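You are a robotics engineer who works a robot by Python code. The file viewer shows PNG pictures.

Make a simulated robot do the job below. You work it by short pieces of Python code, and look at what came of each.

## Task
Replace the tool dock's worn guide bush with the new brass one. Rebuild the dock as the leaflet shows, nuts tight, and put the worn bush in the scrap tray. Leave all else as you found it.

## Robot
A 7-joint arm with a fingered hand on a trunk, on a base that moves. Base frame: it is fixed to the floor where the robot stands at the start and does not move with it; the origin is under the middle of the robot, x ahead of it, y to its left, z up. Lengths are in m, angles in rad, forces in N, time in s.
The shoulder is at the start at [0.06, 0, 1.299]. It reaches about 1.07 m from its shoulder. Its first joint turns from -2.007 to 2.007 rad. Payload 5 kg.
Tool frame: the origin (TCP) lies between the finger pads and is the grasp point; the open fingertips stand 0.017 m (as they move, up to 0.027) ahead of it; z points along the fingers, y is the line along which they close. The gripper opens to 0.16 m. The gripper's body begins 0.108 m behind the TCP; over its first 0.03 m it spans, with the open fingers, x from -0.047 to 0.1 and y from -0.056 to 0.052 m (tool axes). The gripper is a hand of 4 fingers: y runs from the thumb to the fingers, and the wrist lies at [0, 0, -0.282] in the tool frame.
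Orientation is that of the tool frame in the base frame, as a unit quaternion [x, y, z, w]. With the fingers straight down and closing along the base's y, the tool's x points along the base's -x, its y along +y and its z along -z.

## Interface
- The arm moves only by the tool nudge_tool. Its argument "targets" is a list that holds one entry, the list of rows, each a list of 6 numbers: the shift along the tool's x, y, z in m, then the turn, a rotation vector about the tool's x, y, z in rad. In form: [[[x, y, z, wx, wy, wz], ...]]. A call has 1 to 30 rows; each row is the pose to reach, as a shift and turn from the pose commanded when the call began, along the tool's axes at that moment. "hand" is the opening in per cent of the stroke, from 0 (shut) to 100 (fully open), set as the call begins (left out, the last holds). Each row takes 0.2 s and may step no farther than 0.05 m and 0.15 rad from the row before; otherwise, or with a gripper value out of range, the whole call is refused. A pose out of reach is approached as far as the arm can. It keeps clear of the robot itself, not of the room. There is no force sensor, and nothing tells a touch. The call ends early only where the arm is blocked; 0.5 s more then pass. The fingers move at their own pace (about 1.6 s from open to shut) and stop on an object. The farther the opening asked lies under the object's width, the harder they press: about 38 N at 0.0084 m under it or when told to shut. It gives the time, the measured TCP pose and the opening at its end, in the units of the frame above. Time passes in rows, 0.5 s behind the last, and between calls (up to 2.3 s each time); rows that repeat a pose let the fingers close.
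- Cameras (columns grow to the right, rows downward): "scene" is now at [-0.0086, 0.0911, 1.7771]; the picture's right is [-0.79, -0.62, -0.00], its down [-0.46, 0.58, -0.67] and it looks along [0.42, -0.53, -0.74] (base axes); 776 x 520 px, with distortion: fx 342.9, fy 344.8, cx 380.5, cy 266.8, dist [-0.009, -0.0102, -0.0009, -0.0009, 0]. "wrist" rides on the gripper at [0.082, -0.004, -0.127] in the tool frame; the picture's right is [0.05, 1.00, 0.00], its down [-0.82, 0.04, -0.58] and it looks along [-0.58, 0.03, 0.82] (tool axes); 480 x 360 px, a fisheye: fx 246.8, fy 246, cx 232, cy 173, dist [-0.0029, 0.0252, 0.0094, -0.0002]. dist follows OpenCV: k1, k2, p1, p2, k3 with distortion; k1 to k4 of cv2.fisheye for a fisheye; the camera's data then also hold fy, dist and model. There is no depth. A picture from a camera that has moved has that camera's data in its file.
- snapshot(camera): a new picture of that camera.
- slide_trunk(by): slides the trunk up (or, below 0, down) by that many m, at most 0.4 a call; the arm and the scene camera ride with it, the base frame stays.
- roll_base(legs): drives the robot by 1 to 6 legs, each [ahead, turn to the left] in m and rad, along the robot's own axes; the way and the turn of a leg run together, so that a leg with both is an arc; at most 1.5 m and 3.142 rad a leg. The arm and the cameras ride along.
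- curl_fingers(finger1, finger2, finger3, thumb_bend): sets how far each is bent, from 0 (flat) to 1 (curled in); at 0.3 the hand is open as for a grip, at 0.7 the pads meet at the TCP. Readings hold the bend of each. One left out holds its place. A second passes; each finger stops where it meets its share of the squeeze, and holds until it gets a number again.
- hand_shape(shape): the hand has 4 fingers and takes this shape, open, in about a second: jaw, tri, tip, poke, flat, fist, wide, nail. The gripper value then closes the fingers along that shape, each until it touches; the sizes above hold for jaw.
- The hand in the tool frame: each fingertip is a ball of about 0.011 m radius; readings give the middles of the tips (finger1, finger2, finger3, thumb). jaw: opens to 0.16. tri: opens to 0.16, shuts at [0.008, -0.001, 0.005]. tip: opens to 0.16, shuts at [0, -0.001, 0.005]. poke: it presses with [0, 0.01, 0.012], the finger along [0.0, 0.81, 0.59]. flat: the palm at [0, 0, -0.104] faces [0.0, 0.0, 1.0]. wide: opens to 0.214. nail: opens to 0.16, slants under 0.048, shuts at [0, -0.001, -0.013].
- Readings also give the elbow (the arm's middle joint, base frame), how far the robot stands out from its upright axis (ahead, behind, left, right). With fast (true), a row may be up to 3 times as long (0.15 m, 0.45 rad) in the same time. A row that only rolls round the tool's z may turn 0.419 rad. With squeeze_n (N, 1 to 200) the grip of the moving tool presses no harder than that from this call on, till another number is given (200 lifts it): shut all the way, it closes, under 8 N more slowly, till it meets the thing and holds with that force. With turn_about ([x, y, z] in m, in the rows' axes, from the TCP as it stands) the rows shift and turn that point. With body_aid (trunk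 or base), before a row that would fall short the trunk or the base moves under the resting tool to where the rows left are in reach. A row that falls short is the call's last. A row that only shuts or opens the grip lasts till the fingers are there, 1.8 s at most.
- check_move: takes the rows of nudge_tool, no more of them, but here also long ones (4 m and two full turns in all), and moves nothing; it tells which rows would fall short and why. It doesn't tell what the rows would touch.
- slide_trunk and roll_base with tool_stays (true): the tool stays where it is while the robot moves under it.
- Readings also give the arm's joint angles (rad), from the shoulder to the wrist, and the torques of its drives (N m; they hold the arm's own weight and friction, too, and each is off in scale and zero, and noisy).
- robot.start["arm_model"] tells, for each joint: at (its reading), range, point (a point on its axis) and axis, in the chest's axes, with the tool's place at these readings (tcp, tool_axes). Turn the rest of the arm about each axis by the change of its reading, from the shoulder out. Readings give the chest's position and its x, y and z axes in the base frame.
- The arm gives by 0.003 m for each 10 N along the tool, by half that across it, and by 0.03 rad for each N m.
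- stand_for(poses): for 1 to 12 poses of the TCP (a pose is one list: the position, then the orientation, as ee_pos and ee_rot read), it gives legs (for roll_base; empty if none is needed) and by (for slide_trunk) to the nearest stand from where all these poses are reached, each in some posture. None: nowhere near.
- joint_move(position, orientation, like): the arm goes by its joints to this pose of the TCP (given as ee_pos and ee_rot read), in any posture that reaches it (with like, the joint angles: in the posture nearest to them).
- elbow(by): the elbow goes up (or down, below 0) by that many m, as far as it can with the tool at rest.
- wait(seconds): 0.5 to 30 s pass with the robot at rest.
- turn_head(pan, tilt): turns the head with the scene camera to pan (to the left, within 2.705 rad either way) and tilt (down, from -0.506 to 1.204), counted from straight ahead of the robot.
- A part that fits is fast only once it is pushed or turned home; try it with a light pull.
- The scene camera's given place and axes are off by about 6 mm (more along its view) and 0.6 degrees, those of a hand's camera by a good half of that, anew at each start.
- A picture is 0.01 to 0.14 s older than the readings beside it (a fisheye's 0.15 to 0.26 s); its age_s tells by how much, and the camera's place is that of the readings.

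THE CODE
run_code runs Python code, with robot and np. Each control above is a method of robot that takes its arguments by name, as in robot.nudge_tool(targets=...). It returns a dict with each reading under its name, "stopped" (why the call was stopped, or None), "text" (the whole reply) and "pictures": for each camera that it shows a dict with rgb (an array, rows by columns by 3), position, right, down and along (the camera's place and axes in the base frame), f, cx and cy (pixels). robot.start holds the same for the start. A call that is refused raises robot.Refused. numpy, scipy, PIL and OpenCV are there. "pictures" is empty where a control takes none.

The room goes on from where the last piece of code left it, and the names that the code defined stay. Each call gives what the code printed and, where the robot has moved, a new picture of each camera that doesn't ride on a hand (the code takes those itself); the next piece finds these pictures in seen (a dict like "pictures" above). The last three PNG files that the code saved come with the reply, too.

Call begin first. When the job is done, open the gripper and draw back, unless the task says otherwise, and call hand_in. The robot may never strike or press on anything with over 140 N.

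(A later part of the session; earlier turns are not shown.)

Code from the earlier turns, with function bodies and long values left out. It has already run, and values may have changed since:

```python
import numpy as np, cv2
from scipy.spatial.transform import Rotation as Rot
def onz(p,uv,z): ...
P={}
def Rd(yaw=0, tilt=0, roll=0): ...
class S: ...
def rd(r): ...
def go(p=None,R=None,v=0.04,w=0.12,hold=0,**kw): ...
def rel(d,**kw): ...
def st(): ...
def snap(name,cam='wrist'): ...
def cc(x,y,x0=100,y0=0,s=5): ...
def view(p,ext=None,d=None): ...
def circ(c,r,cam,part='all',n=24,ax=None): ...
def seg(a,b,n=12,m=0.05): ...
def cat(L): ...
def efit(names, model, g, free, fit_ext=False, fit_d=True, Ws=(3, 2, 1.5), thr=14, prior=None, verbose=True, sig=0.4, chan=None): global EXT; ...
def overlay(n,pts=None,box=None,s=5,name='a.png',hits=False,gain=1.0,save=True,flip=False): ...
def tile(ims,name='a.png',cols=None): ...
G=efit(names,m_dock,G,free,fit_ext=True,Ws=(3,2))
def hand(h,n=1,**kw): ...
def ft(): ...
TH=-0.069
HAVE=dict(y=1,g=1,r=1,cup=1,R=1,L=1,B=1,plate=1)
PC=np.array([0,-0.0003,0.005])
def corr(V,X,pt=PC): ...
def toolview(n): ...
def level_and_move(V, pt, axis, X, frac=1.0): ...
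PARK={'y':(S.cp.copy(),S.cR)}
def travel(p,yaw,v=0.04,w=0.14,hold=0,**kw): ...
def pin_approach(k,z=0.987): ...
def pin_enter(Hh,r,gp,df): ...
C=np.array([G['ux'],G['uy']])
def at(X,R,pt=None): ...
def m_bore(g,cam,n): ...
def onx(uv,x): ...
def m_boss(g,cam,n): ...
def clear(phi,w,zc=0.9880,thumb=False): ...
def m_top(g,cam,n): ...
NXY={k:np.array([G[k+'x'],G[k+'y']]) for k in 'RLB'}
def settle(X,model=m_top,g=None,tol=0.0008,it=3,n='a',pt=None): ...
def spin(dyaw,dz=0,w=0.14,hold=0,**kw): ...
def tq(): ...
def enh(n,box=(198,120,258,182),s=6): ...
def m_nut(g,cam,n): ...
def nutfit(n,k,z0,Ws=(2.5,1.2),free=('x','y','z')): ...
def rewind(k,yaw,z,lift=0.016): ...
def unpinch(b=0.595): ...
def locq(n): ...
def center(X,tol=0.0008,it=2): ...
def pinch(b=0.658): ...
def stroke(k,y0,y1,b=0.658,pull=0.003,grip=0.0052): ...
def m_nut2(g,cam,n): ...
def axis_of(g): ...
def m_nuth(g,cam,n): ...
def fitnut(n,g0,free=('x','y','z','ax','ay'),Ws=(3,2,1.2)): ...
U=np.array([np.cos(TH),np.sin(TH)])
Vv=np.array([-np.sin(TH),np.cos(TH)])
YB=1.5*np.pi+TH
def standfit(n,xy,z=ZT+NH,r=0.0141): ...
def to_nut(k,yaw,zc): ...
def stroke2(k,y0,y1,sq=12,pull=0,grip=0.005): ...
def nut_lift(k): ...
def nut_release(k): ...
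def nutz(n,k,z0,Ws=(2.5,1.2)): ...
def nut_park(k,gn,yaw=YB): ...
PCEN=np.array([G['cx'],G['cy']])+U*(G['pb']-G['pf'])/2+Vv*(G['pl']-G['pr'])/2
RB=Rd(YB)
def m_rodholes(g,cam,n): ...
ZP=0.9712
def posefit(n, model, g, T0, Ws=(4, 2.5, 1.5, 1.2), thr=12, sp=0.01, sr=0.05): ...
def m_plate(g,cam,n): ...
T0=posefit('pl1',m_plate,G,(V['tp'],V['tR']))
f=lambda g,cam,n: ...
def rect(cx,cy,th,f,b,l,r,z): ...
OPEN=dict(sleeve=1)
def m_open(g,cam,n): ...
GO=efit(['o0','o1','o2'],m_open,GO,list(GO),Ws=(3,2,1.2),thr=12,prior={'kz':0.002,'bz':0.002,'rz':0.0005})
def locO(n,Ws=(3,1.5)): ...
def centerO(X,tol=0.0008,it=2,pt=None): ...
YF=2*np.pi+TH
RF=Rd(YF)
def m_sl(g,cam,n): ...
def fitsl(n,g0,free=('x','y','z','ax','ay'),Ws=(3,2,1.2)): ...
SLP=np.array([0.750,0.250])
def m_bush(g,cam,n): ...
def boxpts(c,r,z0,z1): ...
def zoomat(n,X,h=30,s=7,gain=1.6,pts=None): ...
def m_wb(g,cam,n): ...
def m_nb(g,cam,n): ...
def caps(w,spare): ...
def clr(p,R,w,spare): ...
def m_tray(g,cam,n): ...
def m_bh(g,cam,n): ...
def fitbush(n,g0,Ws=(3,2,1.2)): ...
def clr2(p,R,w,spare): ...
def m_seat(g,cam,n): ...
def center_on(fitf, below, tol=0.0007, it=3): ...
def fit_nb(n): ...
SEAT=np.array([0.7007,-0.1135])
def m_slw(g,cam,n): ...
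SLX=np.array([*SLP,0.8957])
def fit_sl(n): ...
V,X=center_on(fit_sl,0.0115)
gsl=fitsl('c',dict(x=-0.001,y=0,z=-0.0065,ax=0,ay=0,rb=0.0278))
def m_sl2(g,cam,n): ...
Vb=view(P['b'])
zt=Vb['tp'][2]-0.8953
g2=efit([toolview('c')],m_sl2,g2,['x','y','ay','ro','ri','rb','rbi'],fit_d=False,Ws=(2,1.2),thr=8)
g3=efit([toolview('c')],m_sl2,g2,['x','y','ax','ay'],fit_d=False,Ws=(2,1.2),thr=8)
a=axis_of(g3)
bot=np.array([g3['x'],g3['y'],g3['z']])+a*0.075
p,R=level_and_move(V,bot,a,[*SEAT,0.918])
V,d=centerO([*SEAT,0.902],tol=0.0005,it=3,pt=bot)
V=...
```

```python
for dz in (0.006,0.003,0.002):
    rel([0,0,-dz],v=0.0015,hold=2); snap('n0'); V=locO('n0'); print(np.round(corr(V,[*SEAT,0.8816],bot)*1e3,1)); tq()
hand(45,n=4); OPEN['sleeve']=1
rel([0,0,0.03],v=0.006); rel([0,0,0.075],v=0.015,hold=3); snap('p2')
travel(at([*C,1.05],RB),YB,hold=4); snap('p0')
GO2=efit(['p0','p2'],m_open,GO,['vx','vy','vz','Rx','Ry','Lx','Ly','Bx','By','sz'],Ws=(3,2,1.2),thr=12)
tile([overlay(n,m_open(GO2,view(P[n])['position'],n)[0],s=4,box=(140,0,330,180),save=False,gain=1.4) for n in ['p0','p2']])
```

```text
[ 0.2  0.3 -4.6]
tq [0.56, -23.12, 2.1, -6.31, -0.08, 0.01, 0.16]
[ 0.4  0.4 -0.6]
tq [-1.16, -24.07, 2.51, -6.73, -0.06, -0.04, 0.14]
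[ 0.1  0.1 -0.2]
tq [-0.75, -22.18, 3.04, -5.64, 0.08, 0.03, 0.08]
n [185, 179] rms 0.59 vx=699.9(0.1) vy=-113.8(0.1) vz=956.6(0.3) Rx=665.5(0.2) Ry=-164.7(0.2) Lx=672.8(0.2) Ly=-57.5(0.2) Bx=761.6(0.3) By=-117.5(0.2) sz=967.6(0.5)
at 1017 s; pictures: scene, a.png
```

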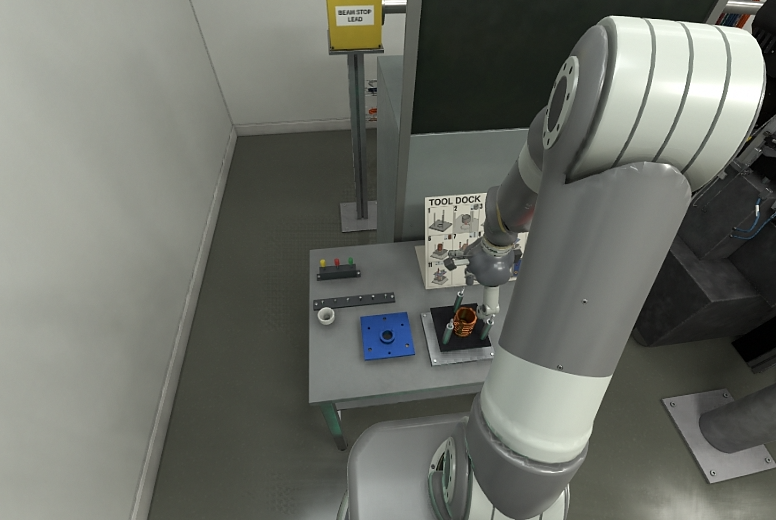

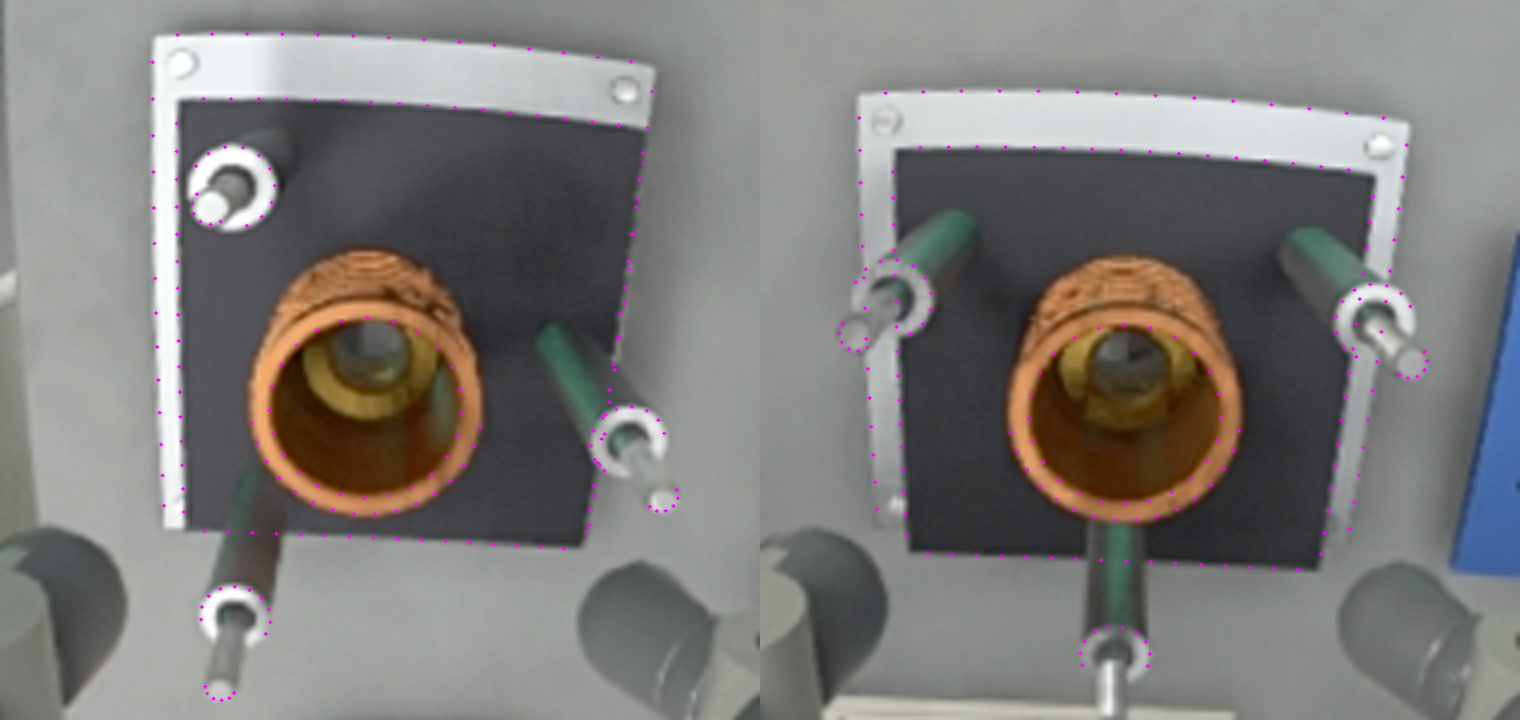

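```python
GO=GO2
rel([0,0,0.02]); rd(robot.hand_shape(shape='jaw')); ft()
pp,pR=PARK['plate']; travel([pp[0],pp[1],1.07],YB); go(pp+[0,0,0.04],v=0.02,hold=4); snap('a')
Tdes=(at([*PCEN,ZP],RB),RB)
def plate_err(n,dz):
    T=posefit(n,m_plate,G,(Tdes[0]+[0,0,dz],Tdes[1]),Ws=(5,3,1.5,1.2))
    e=Tdes[0]-T[0]; r=(Tdes[1]*T[1].inv()).as_rotvec(); print('  err mm',np.round(e*1e3,1),'rot',np.round(r*1e3,1)); return e,r,T
e,r,T=plate_err('a',0.039)
go(S.cp+e,Rot.from_euler('z',r[2])*S.cR,v=0.008,hold=4); snap('a'); e,r,T=plate_err('a',0)
for i in range(2):
    if np.linalg.norm(e)>0.001: rel(e*0.75,hold=3); snap('a'); e,r,T=plate_err('a',0)
tq(); st()
overlay('a_M',m_plate(G,view(P['a_M'])['position'],'a_M')[0],s=3,box=(60,20,420,280))
```

```text
w 0.1595 bend [0.29, 0.31, 0.29, 0.31] [[30.3, 91.0, 6.3], [0.4, 87.9, 6.7], [-30.5, 91.0, 6.0], [0.1, -91.2, 5.3]]
a_M hits 139 rms 0.73 d [-0.1  1.  -0.2  1.8  3.4  1.3]
  err mm [  0.1  -1.  -38.8] rot [-1.8 -3.4 -1.3]
a_M hits 136 rms 0.71 d [-0.2 -0.7  0.5  0.7 -1.3  1.3]
  err mm [ 0.2  0.7 -0.5] rot [-0.7  1.3 -1.3]
tq [-0.07, -24.71, 0.81, -3.93, -0.01, -0.01, 0.21]
t 1025.0 p [0.7405 0.0929 0.8473] err mm [-1.9 -0.4  0.7] rot err [-0. -0. -0.] w 0.1593 q [-0.171, 0.88, 0.002, 2.091, -0.061, 0.199, 0.12]
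at 1025 s; pictures: scene, a.png
```

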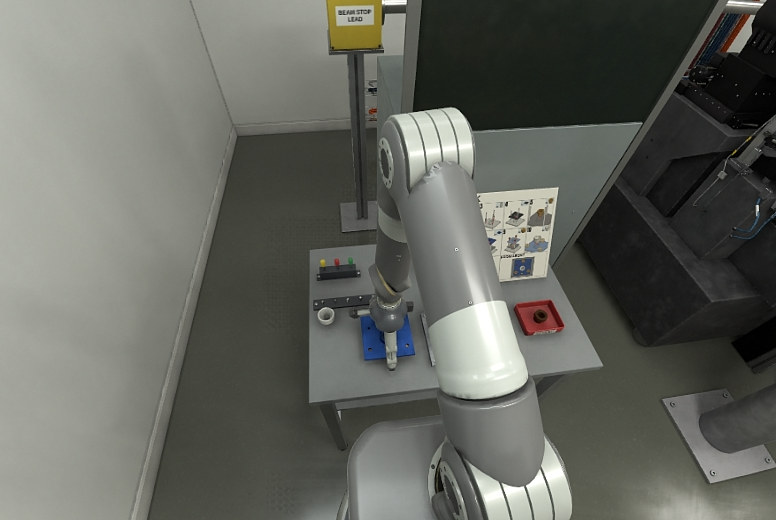

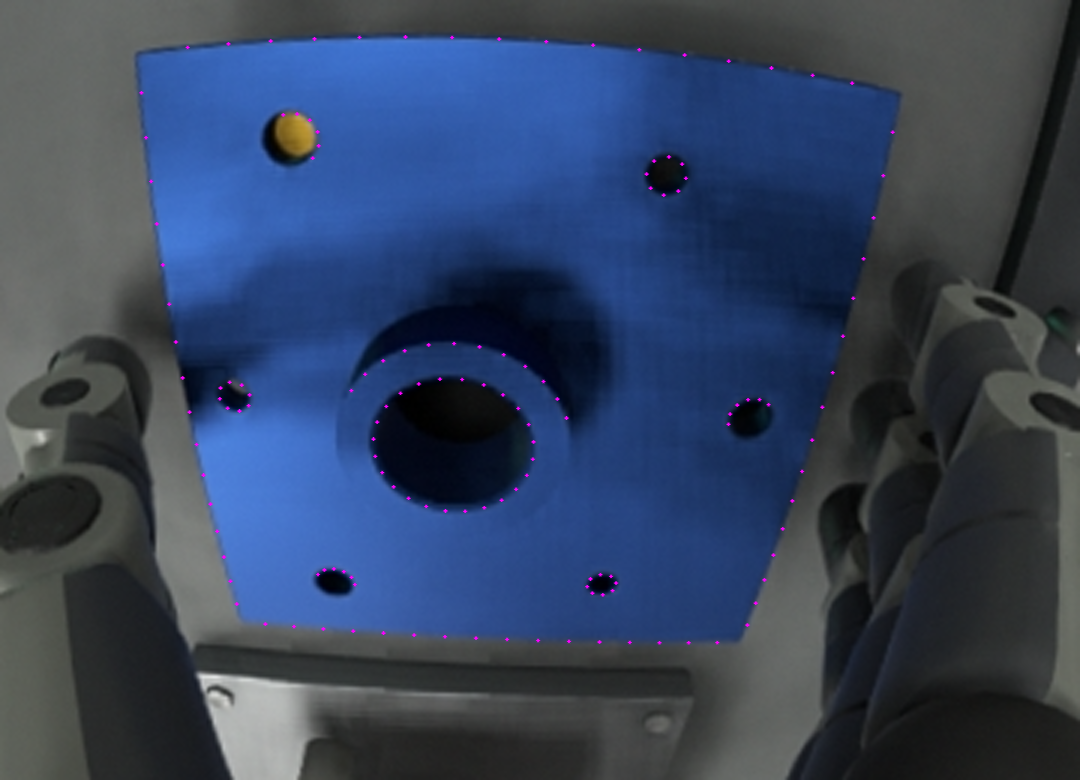

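```python
rel([0,0,-0.0005]); hand(0,n=1,squeeze_n=24); hand(0,n=6); ft(); tq()
rel([0,0,0.012],v=0.003,hold=3); snap('a'); e,r,T=plate_err('a',0)
rel([0,0,0.19],v=0.02); go(np.r_[Tdes[0][:2],S.cp[2]],RB,v=0.02); go(Tdes[0]+[0.001,0,0.040],v=0.008,hold=5); snap('b'); e,r,T=plate_err('b',0); st()
def m_under(g,cam,n):
    c=rect(C[0],C[1],g['bth'],g['bf'],g['bb'],g['bl'],g['br'],g['bz']); k=rect(C[0],C[1],g['kth'],g['kf'],g['kb'],g['kl'],g['kr'],g['kz'])
    u=np.r_[U,0]; v=np.r_[Vv,0]
    return cat([seg(c[1],c[2],24),seg(c[1],c[1]-0.03*v,8,0.1),seg(c[2],c[2]-0.03*v,8,0.1),seg(k[1],k[2],20)])
def plate_vs_dock(n,T):
    efit([n],m_under,GO,[],Ws=(3,1.5,1.2),thr=12,verbose=False); V=view(P[n])
    Rm=V['tR']*T[1].inv(); out=[]
    for k in 'LRB':
        h=np.r_[NXY[k],0.9672]; w=V['tp']+Rm.apply(h-T[0]); out.append(h-w)
    out=np.array(out); print(n,'hits',len(P[n]['hits']),'hole->rod mm',np.round(out*1e3,1).tolist(),'rot',np.round(Rm.as_rotvec()*1e3,1)); return out,Rm
for n in ['pl1','pl2','plup0','plup1','plup2']:
    Tn=posefit(n,m_plate,G,T0); plate_vs_dock(n,Tn)
out,Rm=plate_vs_dock('b',T)
tile([overlay(n,m_under(GO,view(P[n])['position'],n)[0],s=4,box=(100,0,330,110),save=False,gain=1.2) for n in ['plup2','b']],cols=1)
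```

```text
w 0.1326 bend [0.37, 0.37, 0.37, 0.37] [[29.6, 76.2, 6.1], [0.5, 76.1, 7.2], [-30.1, 75.3, 6.3], [0.2, -79.1, 4.2]]
tq [-0.18, -23.79, 0.23, -4.18, -0.11, 0.19, 0.11]
a_M hits 46 rms 0.60 d [ 1.  -1.4  1.1 -5.8 -0.2  1.3]
  err mm [-1.   1.4 -1.1] rot [ 5.8  0.2 -1.3]
b_M hits 17 rms 0.57 d [  0.7  -0.2  -4.    6.9 -19.8  13.9]
  err mm [-0.7  0.2  4. ] rot [ -6.9  19.8 -13.9]
t 1037.9 p [ 0.7078 -0.1151  1.018 ] err mm [-2.5 -0.9  1.8] rot err [-0.003  0.003 -0.002] w 0.0 q [0.278, 0.456, -0.047, 2.182, -0.11, 0.586, -0.52]
pl1_M hits 111 rms 0.59 d [ 0.   0.   0.   0.1  0.1 -0. ]
pl1 hits 59 hole->rod mm [[0.2, -0.3, -0.6], [0.4, -0.3, -0.7], [0.3, -0.1, -0.7]] rot [-0.8 -1.2 -1.9]
pl2_M hits 115 rms 0.59 d [ 0.2  0.   0.4 -0.7  3.8 -0.1]
pl2 hits 60 hole->rod mm [[-0.4, 0.3, -10.0], [-0.2, 0.2, -9.8], [-0.3, 0.4, -10.4]] rot [ 1.3 -5.  -2.1]
plup0_M hits 119 rms 0.65 d [ 0.2  0.   0.4 -0.1  3.7 -0.6]
plup0 hits 60 hole->rod mm [[0.1, 0.6, -22.4], [0.3, 0.5, -22.5], [0.2, 0.7, -22.9]] rot [-1.3 -4.6 -1.9]
plup1_M hits 123 rms 0.73 d [ 0.3  0.1  0.6  1.6  2.9 -1.8]
plup1 hits 59 hole->rod mm [[-0.5, 1.2, -29.7], [-0.3, 1.2, -29.9], [-0.4, 1.3, -30.2]] rot [-2.4 -4.8 -1.2]
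plup2_M hits 120 rms 0.72 d [ 0.2  0.1  0.5  0.7  2.9 -2.1]
plup2 hits 60 hole->rod mm [[0.2, -0.0, -37.5], [0.2, -0.0, -37.6], [0.2, 0.0, -38.0]] rot [-1.3 -5.  -0.5]
b hits 60 hole->rod mm [[1.1, 0.9, -46.2], [2.7, 0.8, -47.1], [2.0, 2.2, -44.7]] rot [ -6.8  21.2 -15. ]
at 1038 s; pictures: scene, a.png
```

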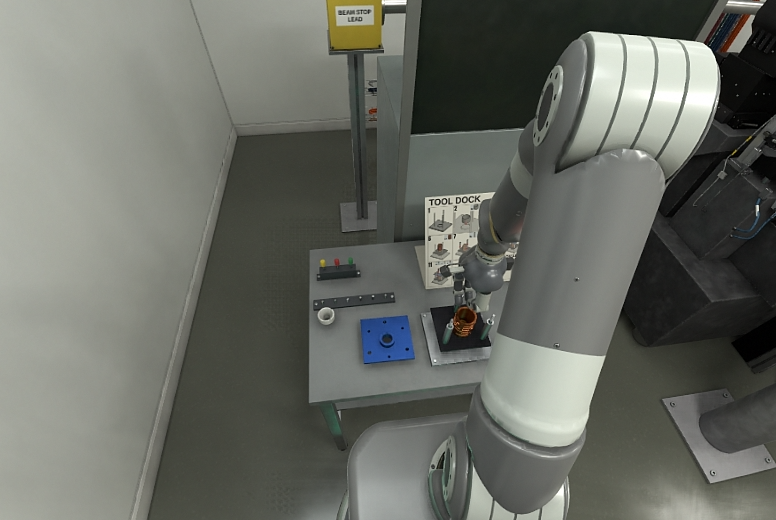

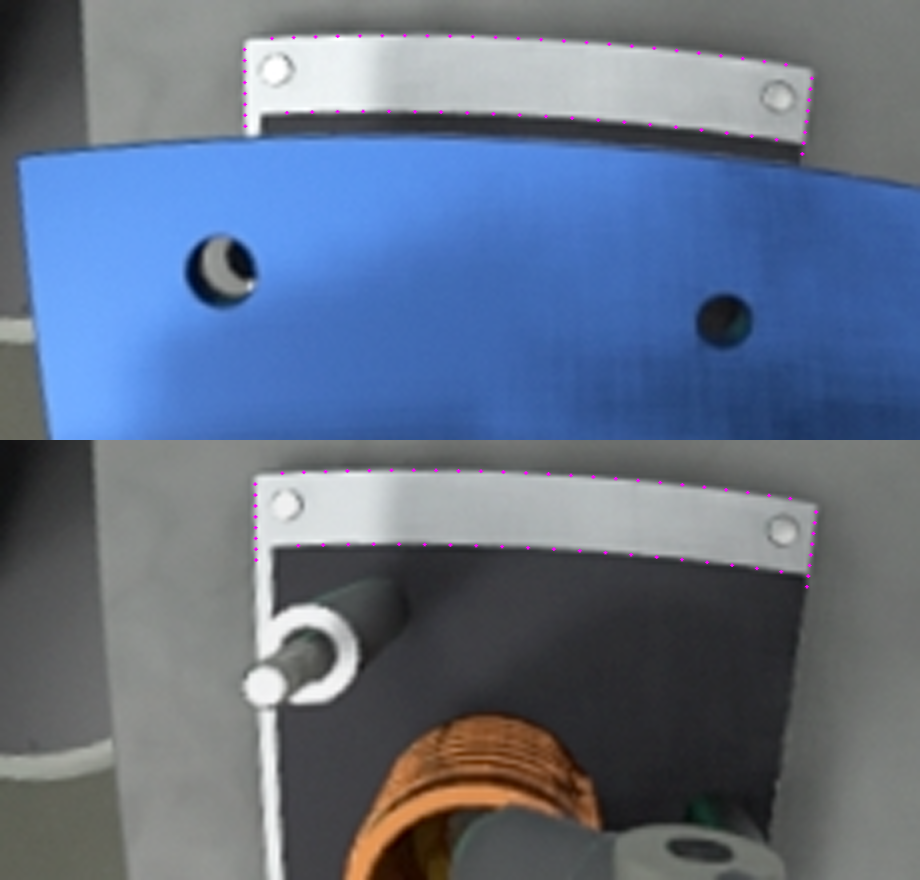

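```python
P['slip']=P['a']
rel([0,0,0.05],hand=100); go([pp[0],pp[1],1.06]); go([pp[0],pp[1],0.95],v=0.02,hold=4); snap('b'); ft()
tile([overlay(n,None,s=2,box=(40,10,440,310),save=False,gain=1.3) for n in ['slip','b']])
```

```text
w 0.159 bend [0.3, 0.3, 0.3, 0.3] [[30.3, 90.5, 6.8], [-0.4, 90.4, 6.5], [-29.9, 89.8, 6.8], [-0.1, -92.4, 4.0]]
at 1045 s; pictures: scene, a.png
```

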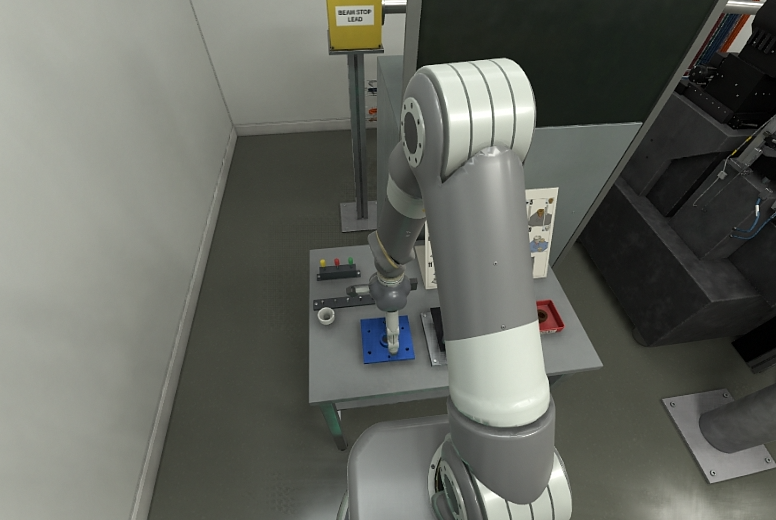

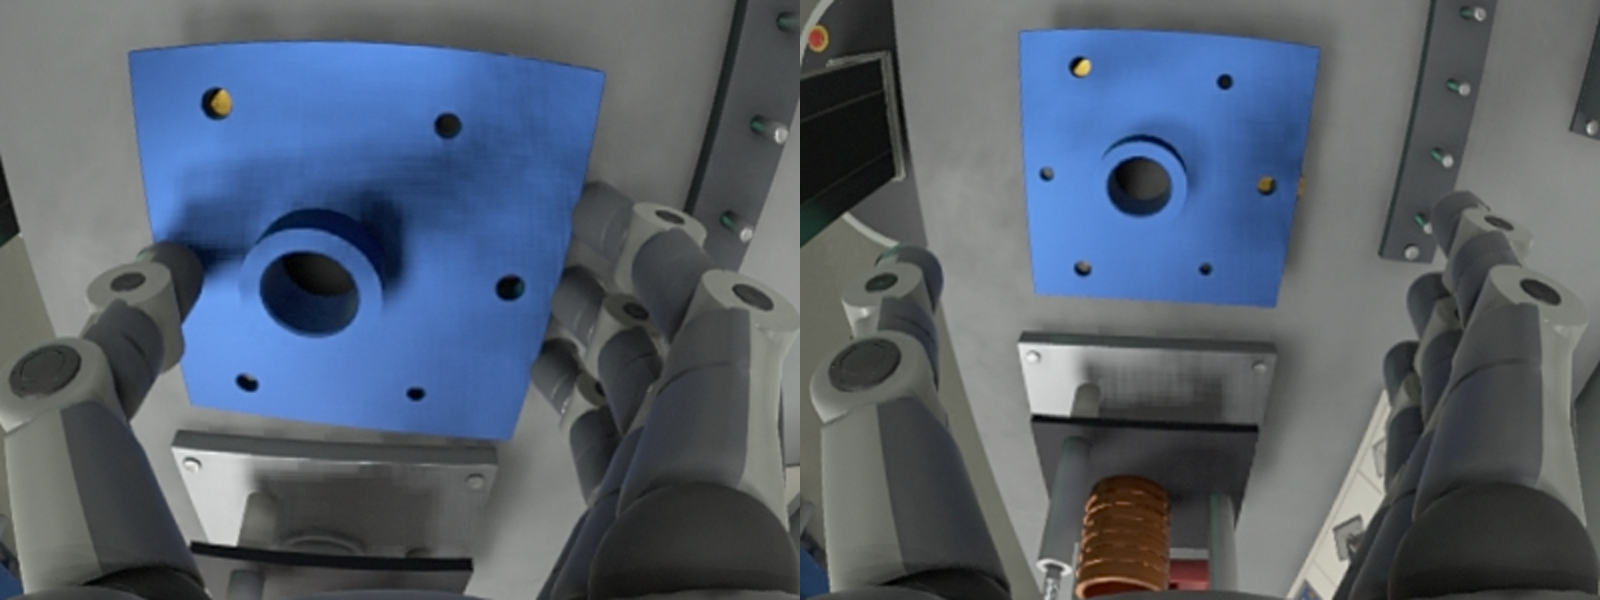

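```python
V=view(P['b']); cs=onz(V,[cc(1020-800,31,40,10,2),cc(1320-800,47,40,10,2),cc(1276-800,306,40,10,2),cc(1035-800,292,40,10,2)],0.8455); cen=cs.mean(0); th=np.arctan2(*((cs[1]+cs[2]-cs[0]-cs[3])[:2][::-1])); print(cen,th)
Rz=Rot.from_euler('z',TH-th); Tg=(np.r_[PCEN,0.9742]+Rz.apply(V['tp']-cen),Rz*V['tR'])
T=posefit('b',m_plate,G,Tg); print(T[0],(T[1]*RB.inv()).as_rotvec())
RP=Rd(YB,0,-0.016); Tdes=(at([*PCEN,0.9700],RP),RP)
Rm=V['tR']*T[1].inv(); print('plate rot',Rm.as_rotvec())
Rz=Rot.from_euler('z',Rm.as_rotvec()[2]); tgt=V['tp']+Rm.apply(Tdes[0]-T[0])+(S.cp-V['tp']); print(tgt)
go(tgt+[0,0,0.035],Rz*RP,v=0.02,hold=4); snap('a'); e,r,T=plate_err('a',0.035)
go(S.cp+e,Rot.from_euler('z',r[2])*S.cR,v=0.008,hold=4); snap('a'); e,r,T=plate_err('a',0)
for i in range(3):
    if np.linalg.norm(e)>0.0009: rel(e*0.75,hold=3); snap('a'); e,r,T=plate_err('a',0)
tq(); st(); print('tip heights in plate frame',(T[0]+T[1].apply(np.array(S.r['fingertips'])))[:,2])
overlay('a_M',m_plate(G,view(P['a_M'])['position'],'a_M')[0],s=3,box=(60,20,420,280))
```

```text
[0.7288 0.0968 0.8455] -0.08677353968426493
b_M hits 141 rms 0.53 d [-0.1  0.3  0.8  7.7 -1.9  2.3]
[ 0.7183 -0.1178  1.0812] [ 0.0048 -0.0006  0.0174]
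plate rot [-0.0077  0.002  -0.02  ]
[0.7331 0.0972 0.8438]
a_M hits 138 rms 0.69 d [-1.6  0.5 -0.7 -2.   3.5 -0.4]
  err mm [  1.6  -0.5 -34.3] rot [ 2.  -3.5  0.4]
a_M hits 135 rms 0.75 d [ 2.9  0.7 -0.7 -3.8  1.6 -1. ]
  err mm [-2.9 -0.7  0.7] rot [ 3.8 -1.6  1. ]
a_M hits 133 rms 0.76 d [ 0.2  0.2  0.1 -1.9  2.2 -0.5]
  err mm [-0.2 -0.2 -0.1] rot [ 1.9 -2.2  0.5]
tq [0.55, -24.07, 0.26, -3.54, -0.09, -0.16, 0.05]
t 1049.2 p [0.7307 0.0954 0.8458] err mm [-1.9 -0.7  0.8] rot err [-0.003  0.003 -0.   ] w 0.159 q [-0.188, 0.874, -0.003, 2.129, -0.059, 0.145, 0.176]
tip heights in plate frame [0.9695 0.9699 0.9697 0.9699]
at 1049 s; pictures: scene, a.png
```

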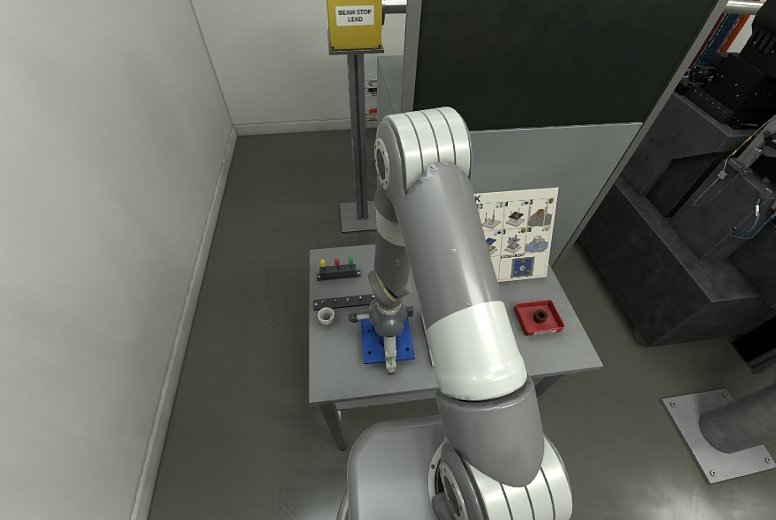

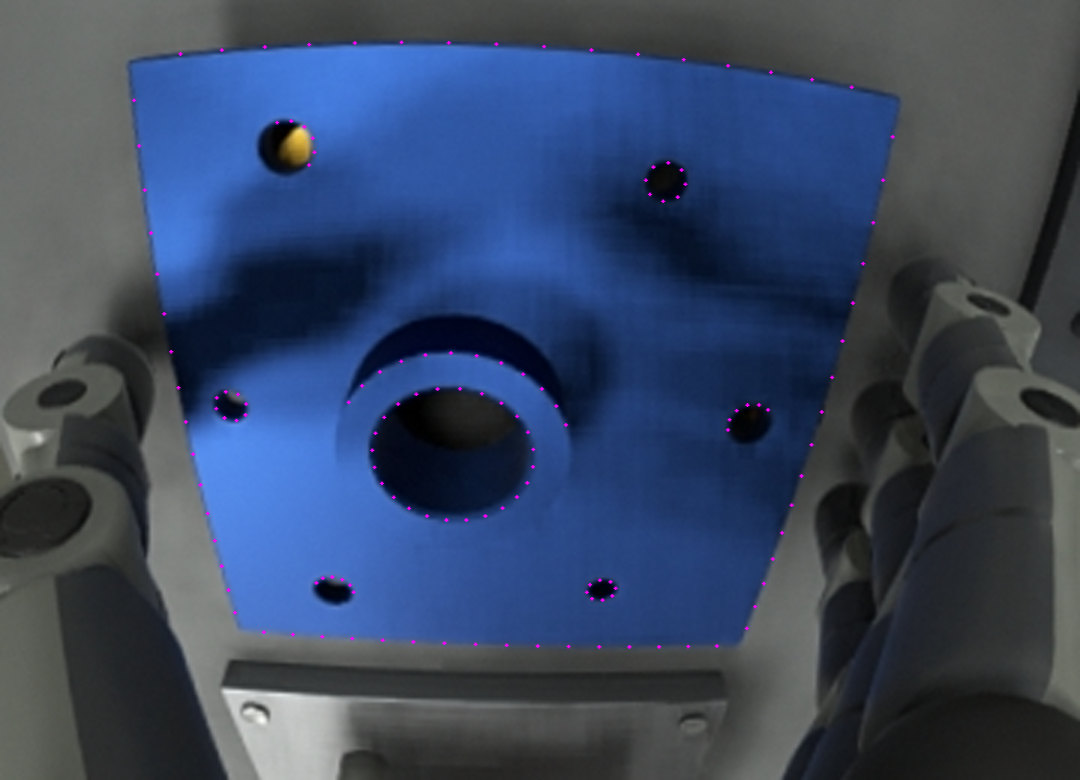

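```python
Tdes=(Tdes[0]+np.r_[Vv*0.013,0],Tdes[1]); rel(np.r_[Vv*0.013,0],v=0.005,hold=4); snap('a'); e,r,T=plate_err('a',0)
for i in range(3):
    if np.linalg.norm(e)>0.0009: rel(e*0.75,hold=3); snap('a'); e,r,T=plate_err('a',0)
hand(0,n=1,squeeze_n=24); hand(0,n=6); ft(); tq(); snap('b'); e,r,T=plate_err('b',0); print('tip heights',(T[0]+T[1].apply(np.array(S.r['fingertips'])))[:,2])
rel([0,0,0.006],v=0.002,hold=5); ft(); snap('c'); e,r,T=plate_err('c',0); tq()
tile([overlay(n,None,s=2,box=(40,10,440,310),save=False,gain=1.3) for n in ['b','c']])
```

```text
a_M hits 129 rms 0.64 d [ 1.5 -0.7 -0.8 -1.   2.4 -1.5]
  err mm [-1.5  0.7  0.8] rot [ 1.  -2.4  1.5]
a_M hits 128 rms 0.64 d [ 0.4 -0.3  1.  -2.2  3.3 -1.9]
  err mm [-0.4  0.3 -1. ] rot [ 2.2 -3.3  1.9]
a_M hits 129 rms 0.68 d [-0.5  0.  -0.3 -1.5  3.5 -0.5]
  err mm [ 0.5 -0.   0.3] rot [ 1.5 -3.5  0.5]
w 0.1331 bend [0.37, 0.37, 0.37, 0.37] [[29.8, 76.5, 7.2], [-0.4, 75.7, 6.0], [-29.4, 75.4, 6.5], [0.5, -79.1, 4.5]]
tq [0.03, -23.24, 0.38, -2.57, -0.08, 0.41, 0.12]
b_M hits 123 rms 0.67 d [ 0.   0.3 -0.5 -1.   2.6 -2.6]
  err mm [-0.  -0.3  0.5] rot [ 1.  -2.6  2.6]
tip heights [0.9683 0.9696 0.9691 0.969 ]
w 0.1326 bend [0.37, 0.37, 0.37, 0.37] [[29.8, 76.5, 7.2], [-0.4, 75.7, 6.0], [-29.4, 75.4, 6.5], [0.5, -79.1, 4.5]]
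c_M hits 125 rms 0.68 d [  0.2   0.2  -0.2 -10.5   4.   -2.5]
  err mm [-0.2 -0.2  0.2] rot [10.5 -4.   2.5]
tq [-0.35, -26.15, 1.43, -3.82, 0.09, -0.1, 0.16]
at 1058 s; pictures: scene, a.png
```

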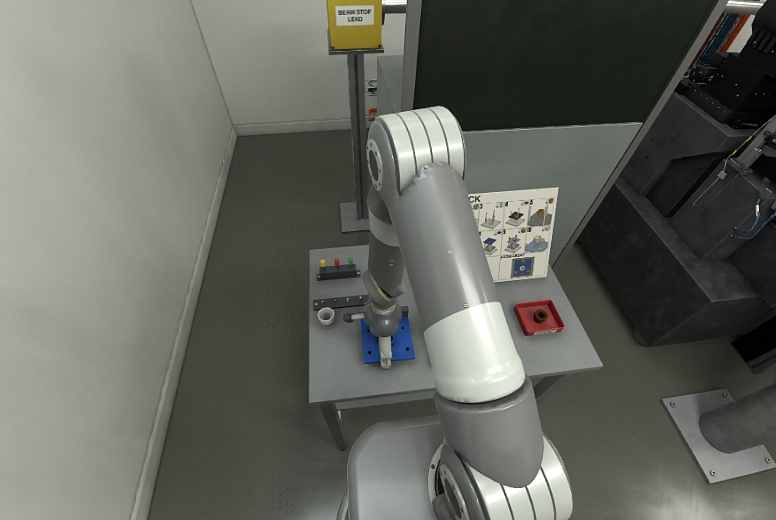

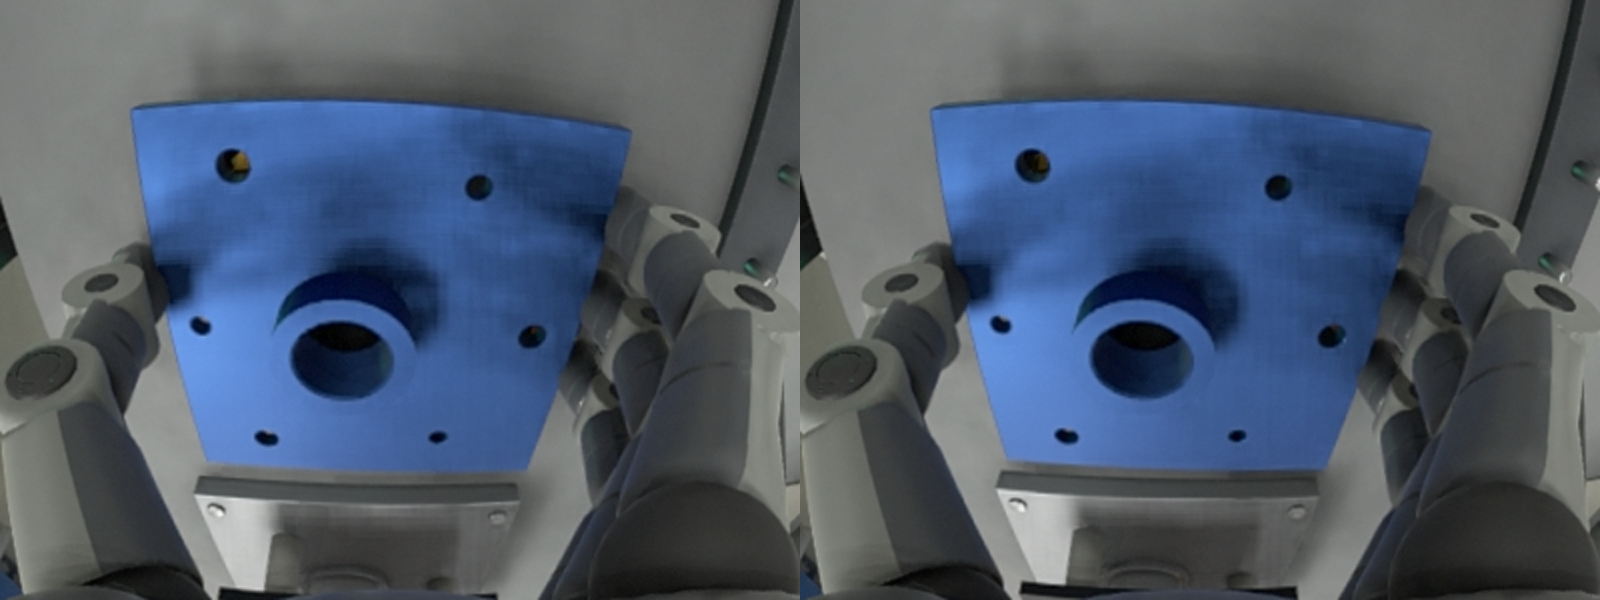

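```python
rel([0,0,0.009],v=0.002,hold=2); rd(robot.wait(seconds=4)); ft(); snap('c'); e,r,T=plate_err('c',0)
assert np.linalg.norm(e)<0.0015 and np.linalg.norm(r)<0.035 and S.r['width']>0.128
rel([0,0,0.185],v=0.015); assert S.r['width']>0.128
go(np.r_[Tdes[0][:2],S.cp[2]],RP,v=0.015); assert S.r['width']>0.128
go(Tdes[0]+[0.001,0,0.042],v=0.006,hold=5); snap('b'); e,r,T=plate_err('b',0); st(); ft()
out,Rm=plate_vs_dock('b',T)
overlay('b',m_under(GO,view(P['b'])['position'],'b')[0],s=3,box=(60,0,420,280),gain=1.2)
```

```text
w 0.1326 bend [0.37, 0.38, 0.37, 0.37] [[29.8, 76.5, 7.2], [0.1, 75.5, 6.8], [-29.4, 75.4, 6.5], [0.1, -80.9, 4.7]]
c_M hits 126 rms 0.68 d [  0.3   0.1  -0.2 -11.    5.3  -3. ]
  err mm [-0.3 -0.1  0.2] rot [11.  -5.3  3. ]
b_M hits 125 rms 0.62 d [  0.7   0.2   0.  -12.8   7.7  -2.7]
  err mm [-0.7 -0.2 -0. ] rot [12.8 -7.7  2.7]
t 1071.9 p [ 0.7082 -0.1006  1.0192] err mm [-2.9  0.6  2.2] rot err [-0.004  0.001 -0.002] w 0.1324 q [0.251, 0.438, -0.049, 2.21, -0.091, 0.557, -0.497]
w 0.1324 bend [0.37, 0.38, 0.38, 0.37] [[30.5, 75.8, 7.6], [0.1, 75.5, 6.8], [-29.6, 75.1, 7.2], [0.1, -80.9, 4.7]]
b hits 60 hole->rod mm [[2.2, 1.5, -44.7], [1.9, 1.6, -43.5], [2.1, 1.3, -44.7]] rot [10.7 -7.1  3. ]
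at 1072 s; pictures: scene, a.png
```

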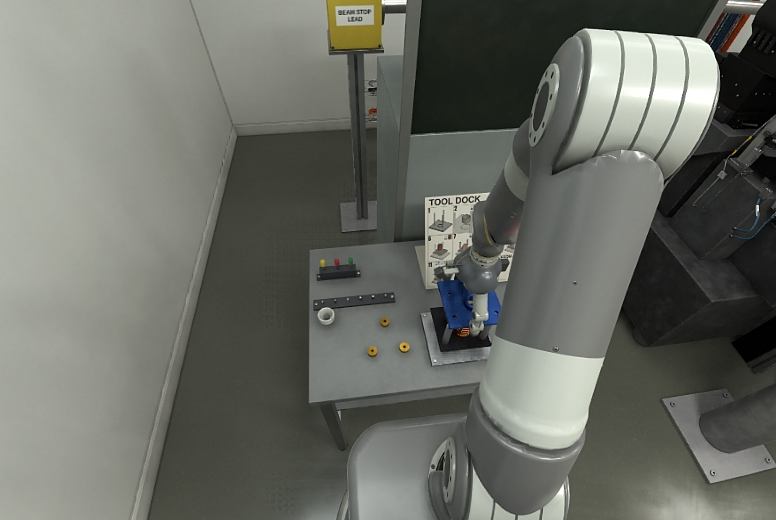

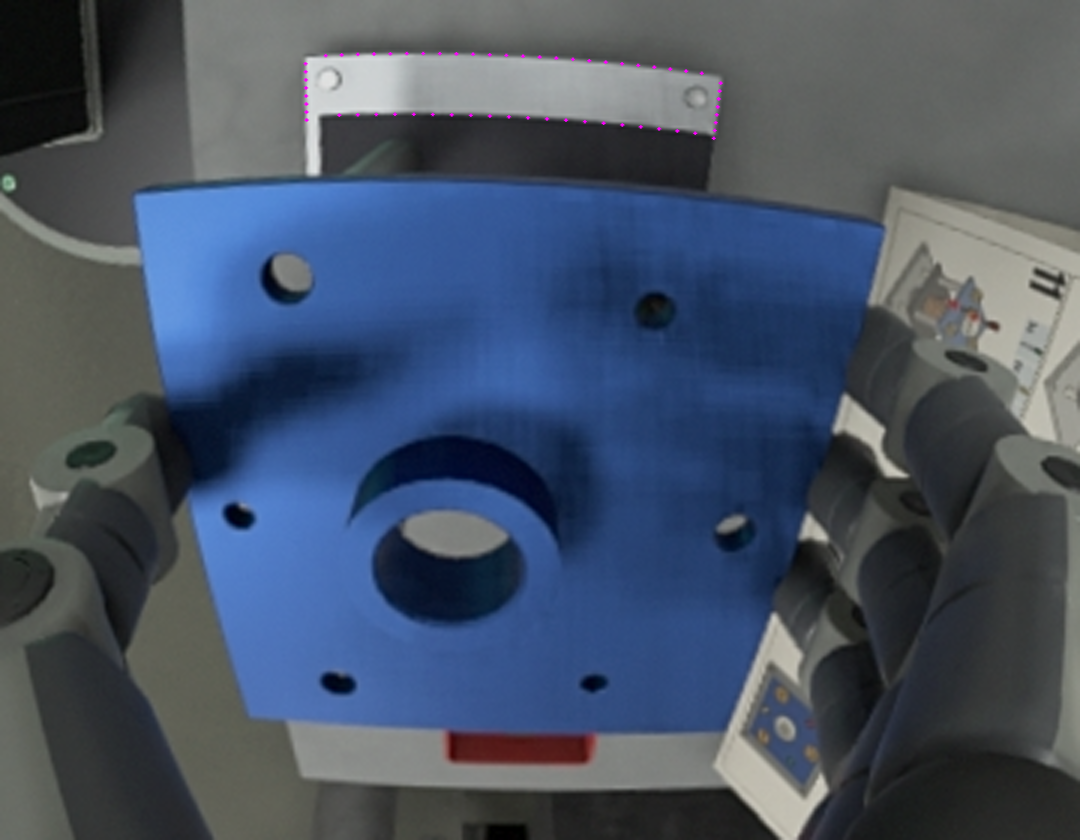

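```python
def plate_step(h,rot=False,gain=0.8):
    global out,Rm,T
    m=out.mean(0); R=Rm.inv()*S.cR if rot else S.cR
    go(S.cp+[m[0]*gain,m[1]*gain,m[2]+h],R,v=0.003,hold=4); snap('b'); e,r,T=plate_err('b',0); out,Rm=plate_vs_dock('b',T); tq()
    assert np.linalg.norm(e)<0.003,'plate moved in the hand'
plate_step(0.038,True,1.0)
for i in range(3):
    plate_step(0.035)
    if np.abs(out[:,:2]).max()<0.0008: break
overlay('b',None,s=4,box=(100,40,380,260),gain=1.3)
```

```text
b_M hits 129 rms 0.60 d [  0.7   0.1  -0.1 -13.    9.6  -4.2]
  err mm [-0.7 -0.1  0.1] rot [13.  -9.6  4.2]
b hits 60 hole->rod mm [[0.6, 0.1, -37.6], [0.2, 0.1, -36.9], [0.4, -0.3, -37.7]] rot [ 6.7 -5.3  4.1]
tq [-0.21, -21.78, -0.09, -8.23, -0.12, -0.32, 0.2]
b_M hits 127 rms 0.60 d [  0.6   0.   -0.3 -14.2  10.7  -3.5]
  err mm [-0.6 -0.   0.3] rot [ 14.2 -10.7   3.5]
b hits 59 hole->rod mm [[0.2, 0.1, -35.6], [-0.1, 0.1, -34.9], [0.0, -0.2, -35.9]] rot [ 6.7 -7.9  2.8]
tq [-0.18, -22.54, 0.8, -7.32, 0.01, -0.07, 0.16]
at 1075 s; pictures: scene, a.png
```

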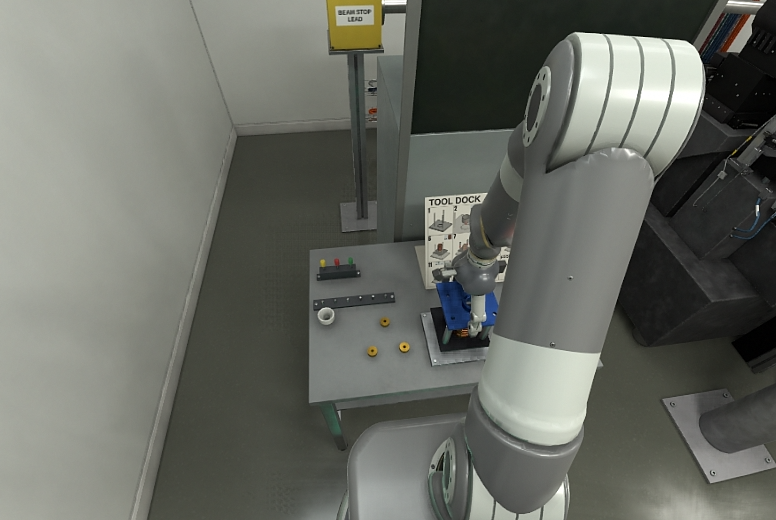

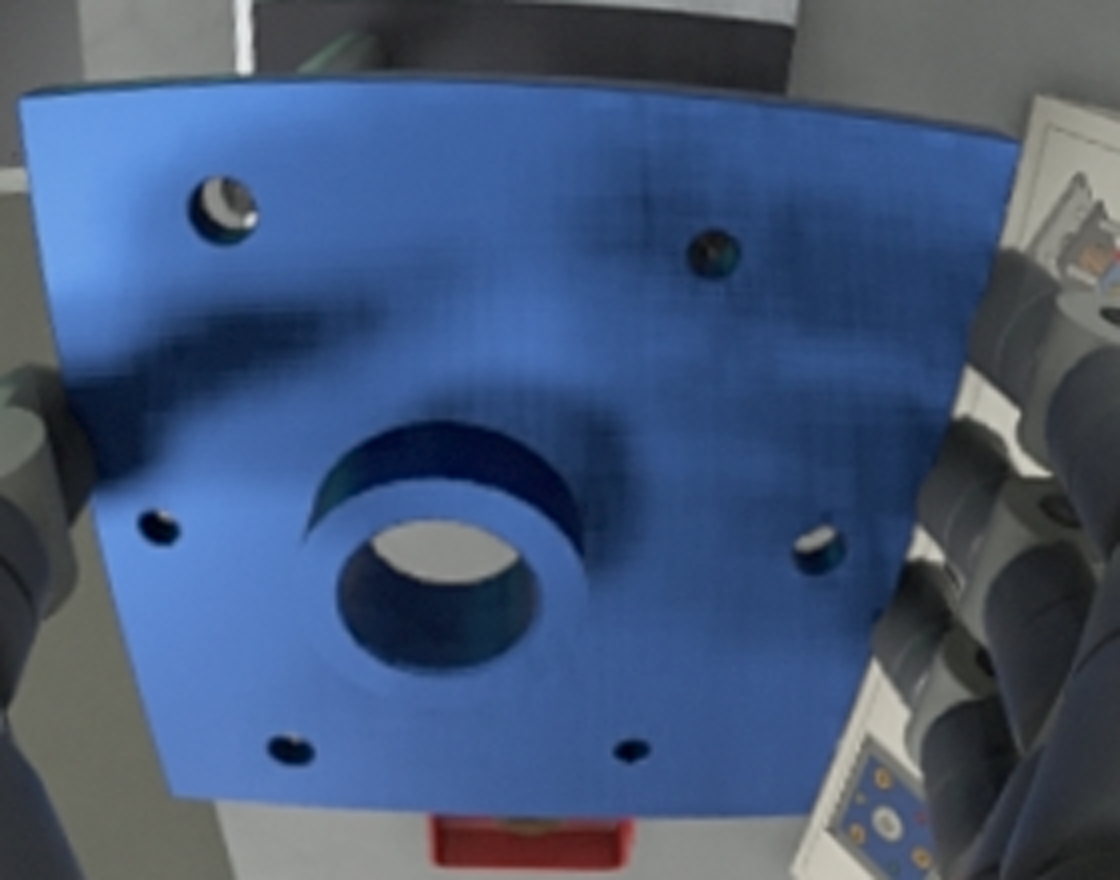

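```python
for h in (0.031,0.027,0.021): plate_step(h,gain=0.5)
overlay('b',None,s=4,box=(100,40,380,260),gain=1.3)
```

```text
b_M hits 116 rms 0.57 d [  0.6   0.1  -0.  -13.3   9.   -3.3]
  err mm [-0.6 -0.1  0. ] rot [13.3 -9.   3.3]
b hits 60 hole->rod mm [[-0.3, 0.2, -30.6], [-0.7, 0.2, -29.9], [-0.5, -0.1, -30.7]] rot [ 6.2 -5.1  3.3]
tq [-0.05, -22.14, 0.84, -7.28, 0.03, -0.14, 0.16]
b_M hits 118 rms 0.63 d [  0.7   0.2  -0.  -12.3   9.   -2.4]
  err mm [-0.7 -0.2  0. ] rot [12.3 -9.   2.4]
b hits 59 hole->rod mm [[-0.8, 0.1, -27.0], [-0.9, 0.1, -26.4], [-0.9, 0.1, -27.2]] rot [ 5.  -5.8  0.9]
tq [-1.79, -21.28, 1.84, -7.63, 0.09, 0.24, 0.06]
b_M hits 124 rms 0.63 d [  0.7   0.3   0.1 -11.9   6.1  -1.2]
  err mm [-0.7 -0.3 -0.1] rot [11.9 -6.1  1.2]
b hits 60 hole->rod mm [[-0.6, -0.2, -21.3], [-0.5, -0.2, -20.9], [-0.5, -0.1, -21.4]] rot [ 3.8 -3.4 -1.2]
tq [-1.56, -21.67, 2.38, -6.99, 0.15, 0.21, 0.09]
at 1079 s; pictures: scene, a.png
```

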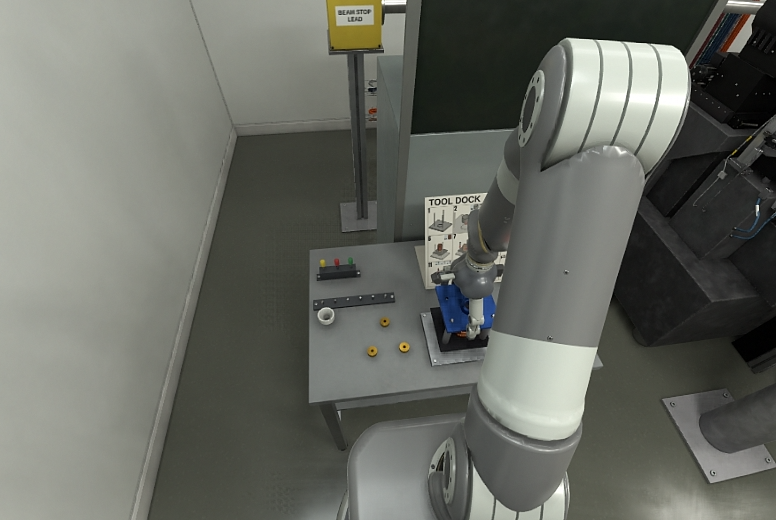

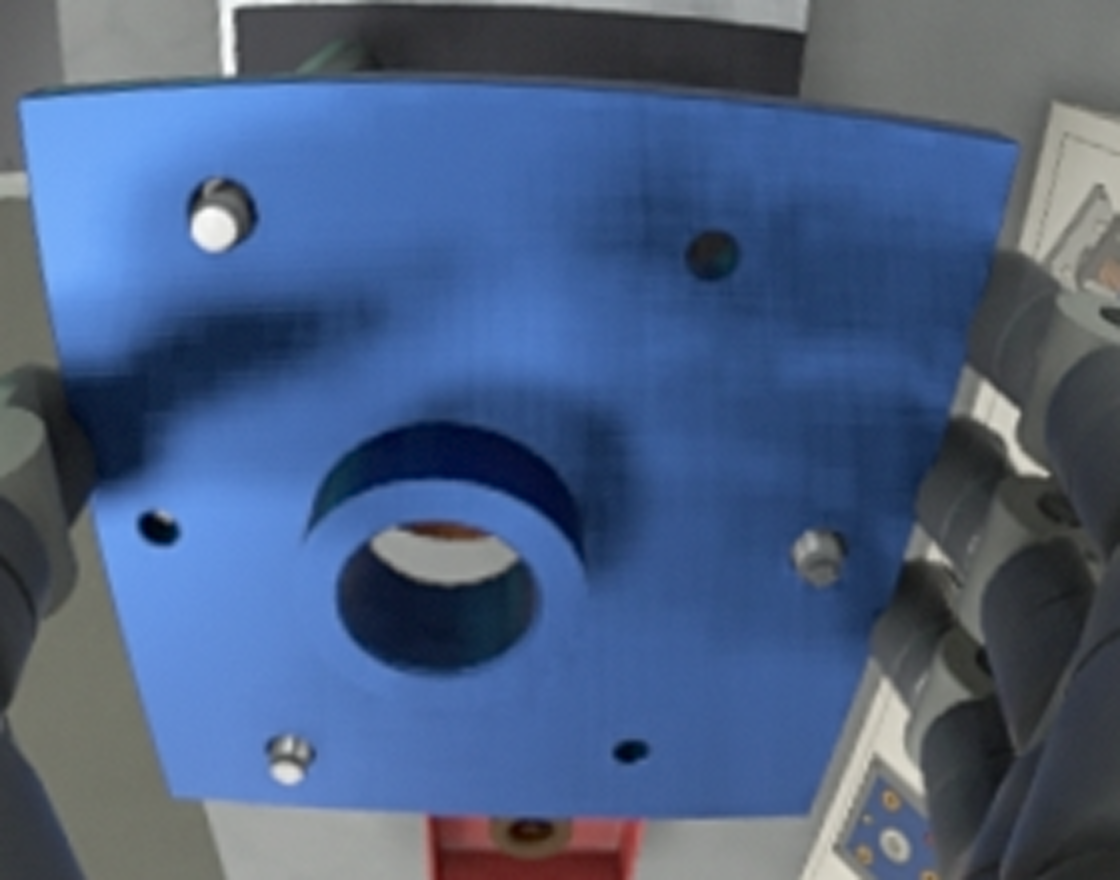

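```python
for h in (0.012,0.004,0.0): plate_step(h,gain=0.6)
rel([0,0,-0.0007],hold=1); tq()
hand(100,n=3); rel([0,0,0.04],v=0.008); rel([0,0,0.04],v=0.02)
HAVE.update(plate=1,R=0,L=0,B=0)
go(at([*C,1.06],RB),RB,hold=4); snap('q0')
travel(at([*C,1.06],Rd(YB+1.6)),YB+1.6,hold=4); snap('q1')
travel(at([*C,1.06],Rd(YB-1.6)),YB-1.6,hold=4); snap('q2')
def m_re(g,cam,n):
    # plate shifted by dx,dy,dz and turned by dth; rods and base fixed
    P[n].setdefault('have',dict(HAVE)); X,T=m_top(G,cam,n); Rz=Rot.from_euler('z',g['dth']*10); c=np.r_[C,0]
    L=[(c+Rz.apply(X-c)+[g['dx'],g['dy'],g['dz']],Rz.apply(T))]+[circ([*NXY[k],GO['rz']],GO['rr'],cam,'far',12) for k in 'RLB']
    return cat(L)
gr=efit(['q0','q1','q2'],m_re,dict(dx=0,dy=0,dz=0,dth=0),['dx','dy','dz','dth'],Ws=(3,2,1.2))
tile([overlay(n,m_re(gr,view(P[n])['position'],n)[0],s=3,save=False,gain=1.2) for n in ['q0','q1','q2']])
```

```text
b_M hits 124 rms 0.55 d [  0.7   0.1   0.1 -16.3   5.6  -1.1]
  err mm [-0.7 -0.1 -0.1] rot [16.3 -5.6  1.1]
b hits 59 hole->rod mm [[0.8, 0.5, -12.4], [0.9, 0.5, -11.4], [0.9, 0.6, -12.1]] rot [ 9.9 -2.7 -1.4]
tq [-0.12, -21.65, -0.18, -6.0, -0.16, 0.33, 0.2]
b_M hits 125 rms 0.59 d [  1.1   0.3  -0.9 -22.    5.5  -2. ]
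  err mm [-1.1 -0.3  0.9] rot [22.  -5.5  2. ]
b hits 59 hole->rod mm [[0.7, 0.2, -9.4], [0.6, 0.2, -7.7], [0.7, 0.1, -9.3]] rot [15.3 -9.4  1.2]
tq [-1.63, -18.61, 2.44, -4.78, 0.27, 0.02, 0.08]
b_M hits 122 rms 0.56 d [  1.5   0.1  -2.1 -10.3   3.6  -0.1]
  err mm [-1.5 -0.1  2.1] rot [10.3 -3.6  0.1]
b hits 59 hole->rod mm [[-0.1, 0.2, -0.8], [-0.1, 0.2, -0.5], [-0.1, 0.3, -0.8]] rot [ 3.2 -1.3 -0.6]
tq [0.24, -18.22, 1.65, -4.78, -0.07, -0.11, 0.08]
tq [-2.09, -18.13, 2.02, -4.61, 0.3, -0.22, 0.1]
n [142, 143, 145] rms 0.65 dx=0.0(0.1) dy=0.7(0.1) dz=0.5(0.2) dth=-0.1(0.1)
at 1099 s; pictures: scene, a.png
```

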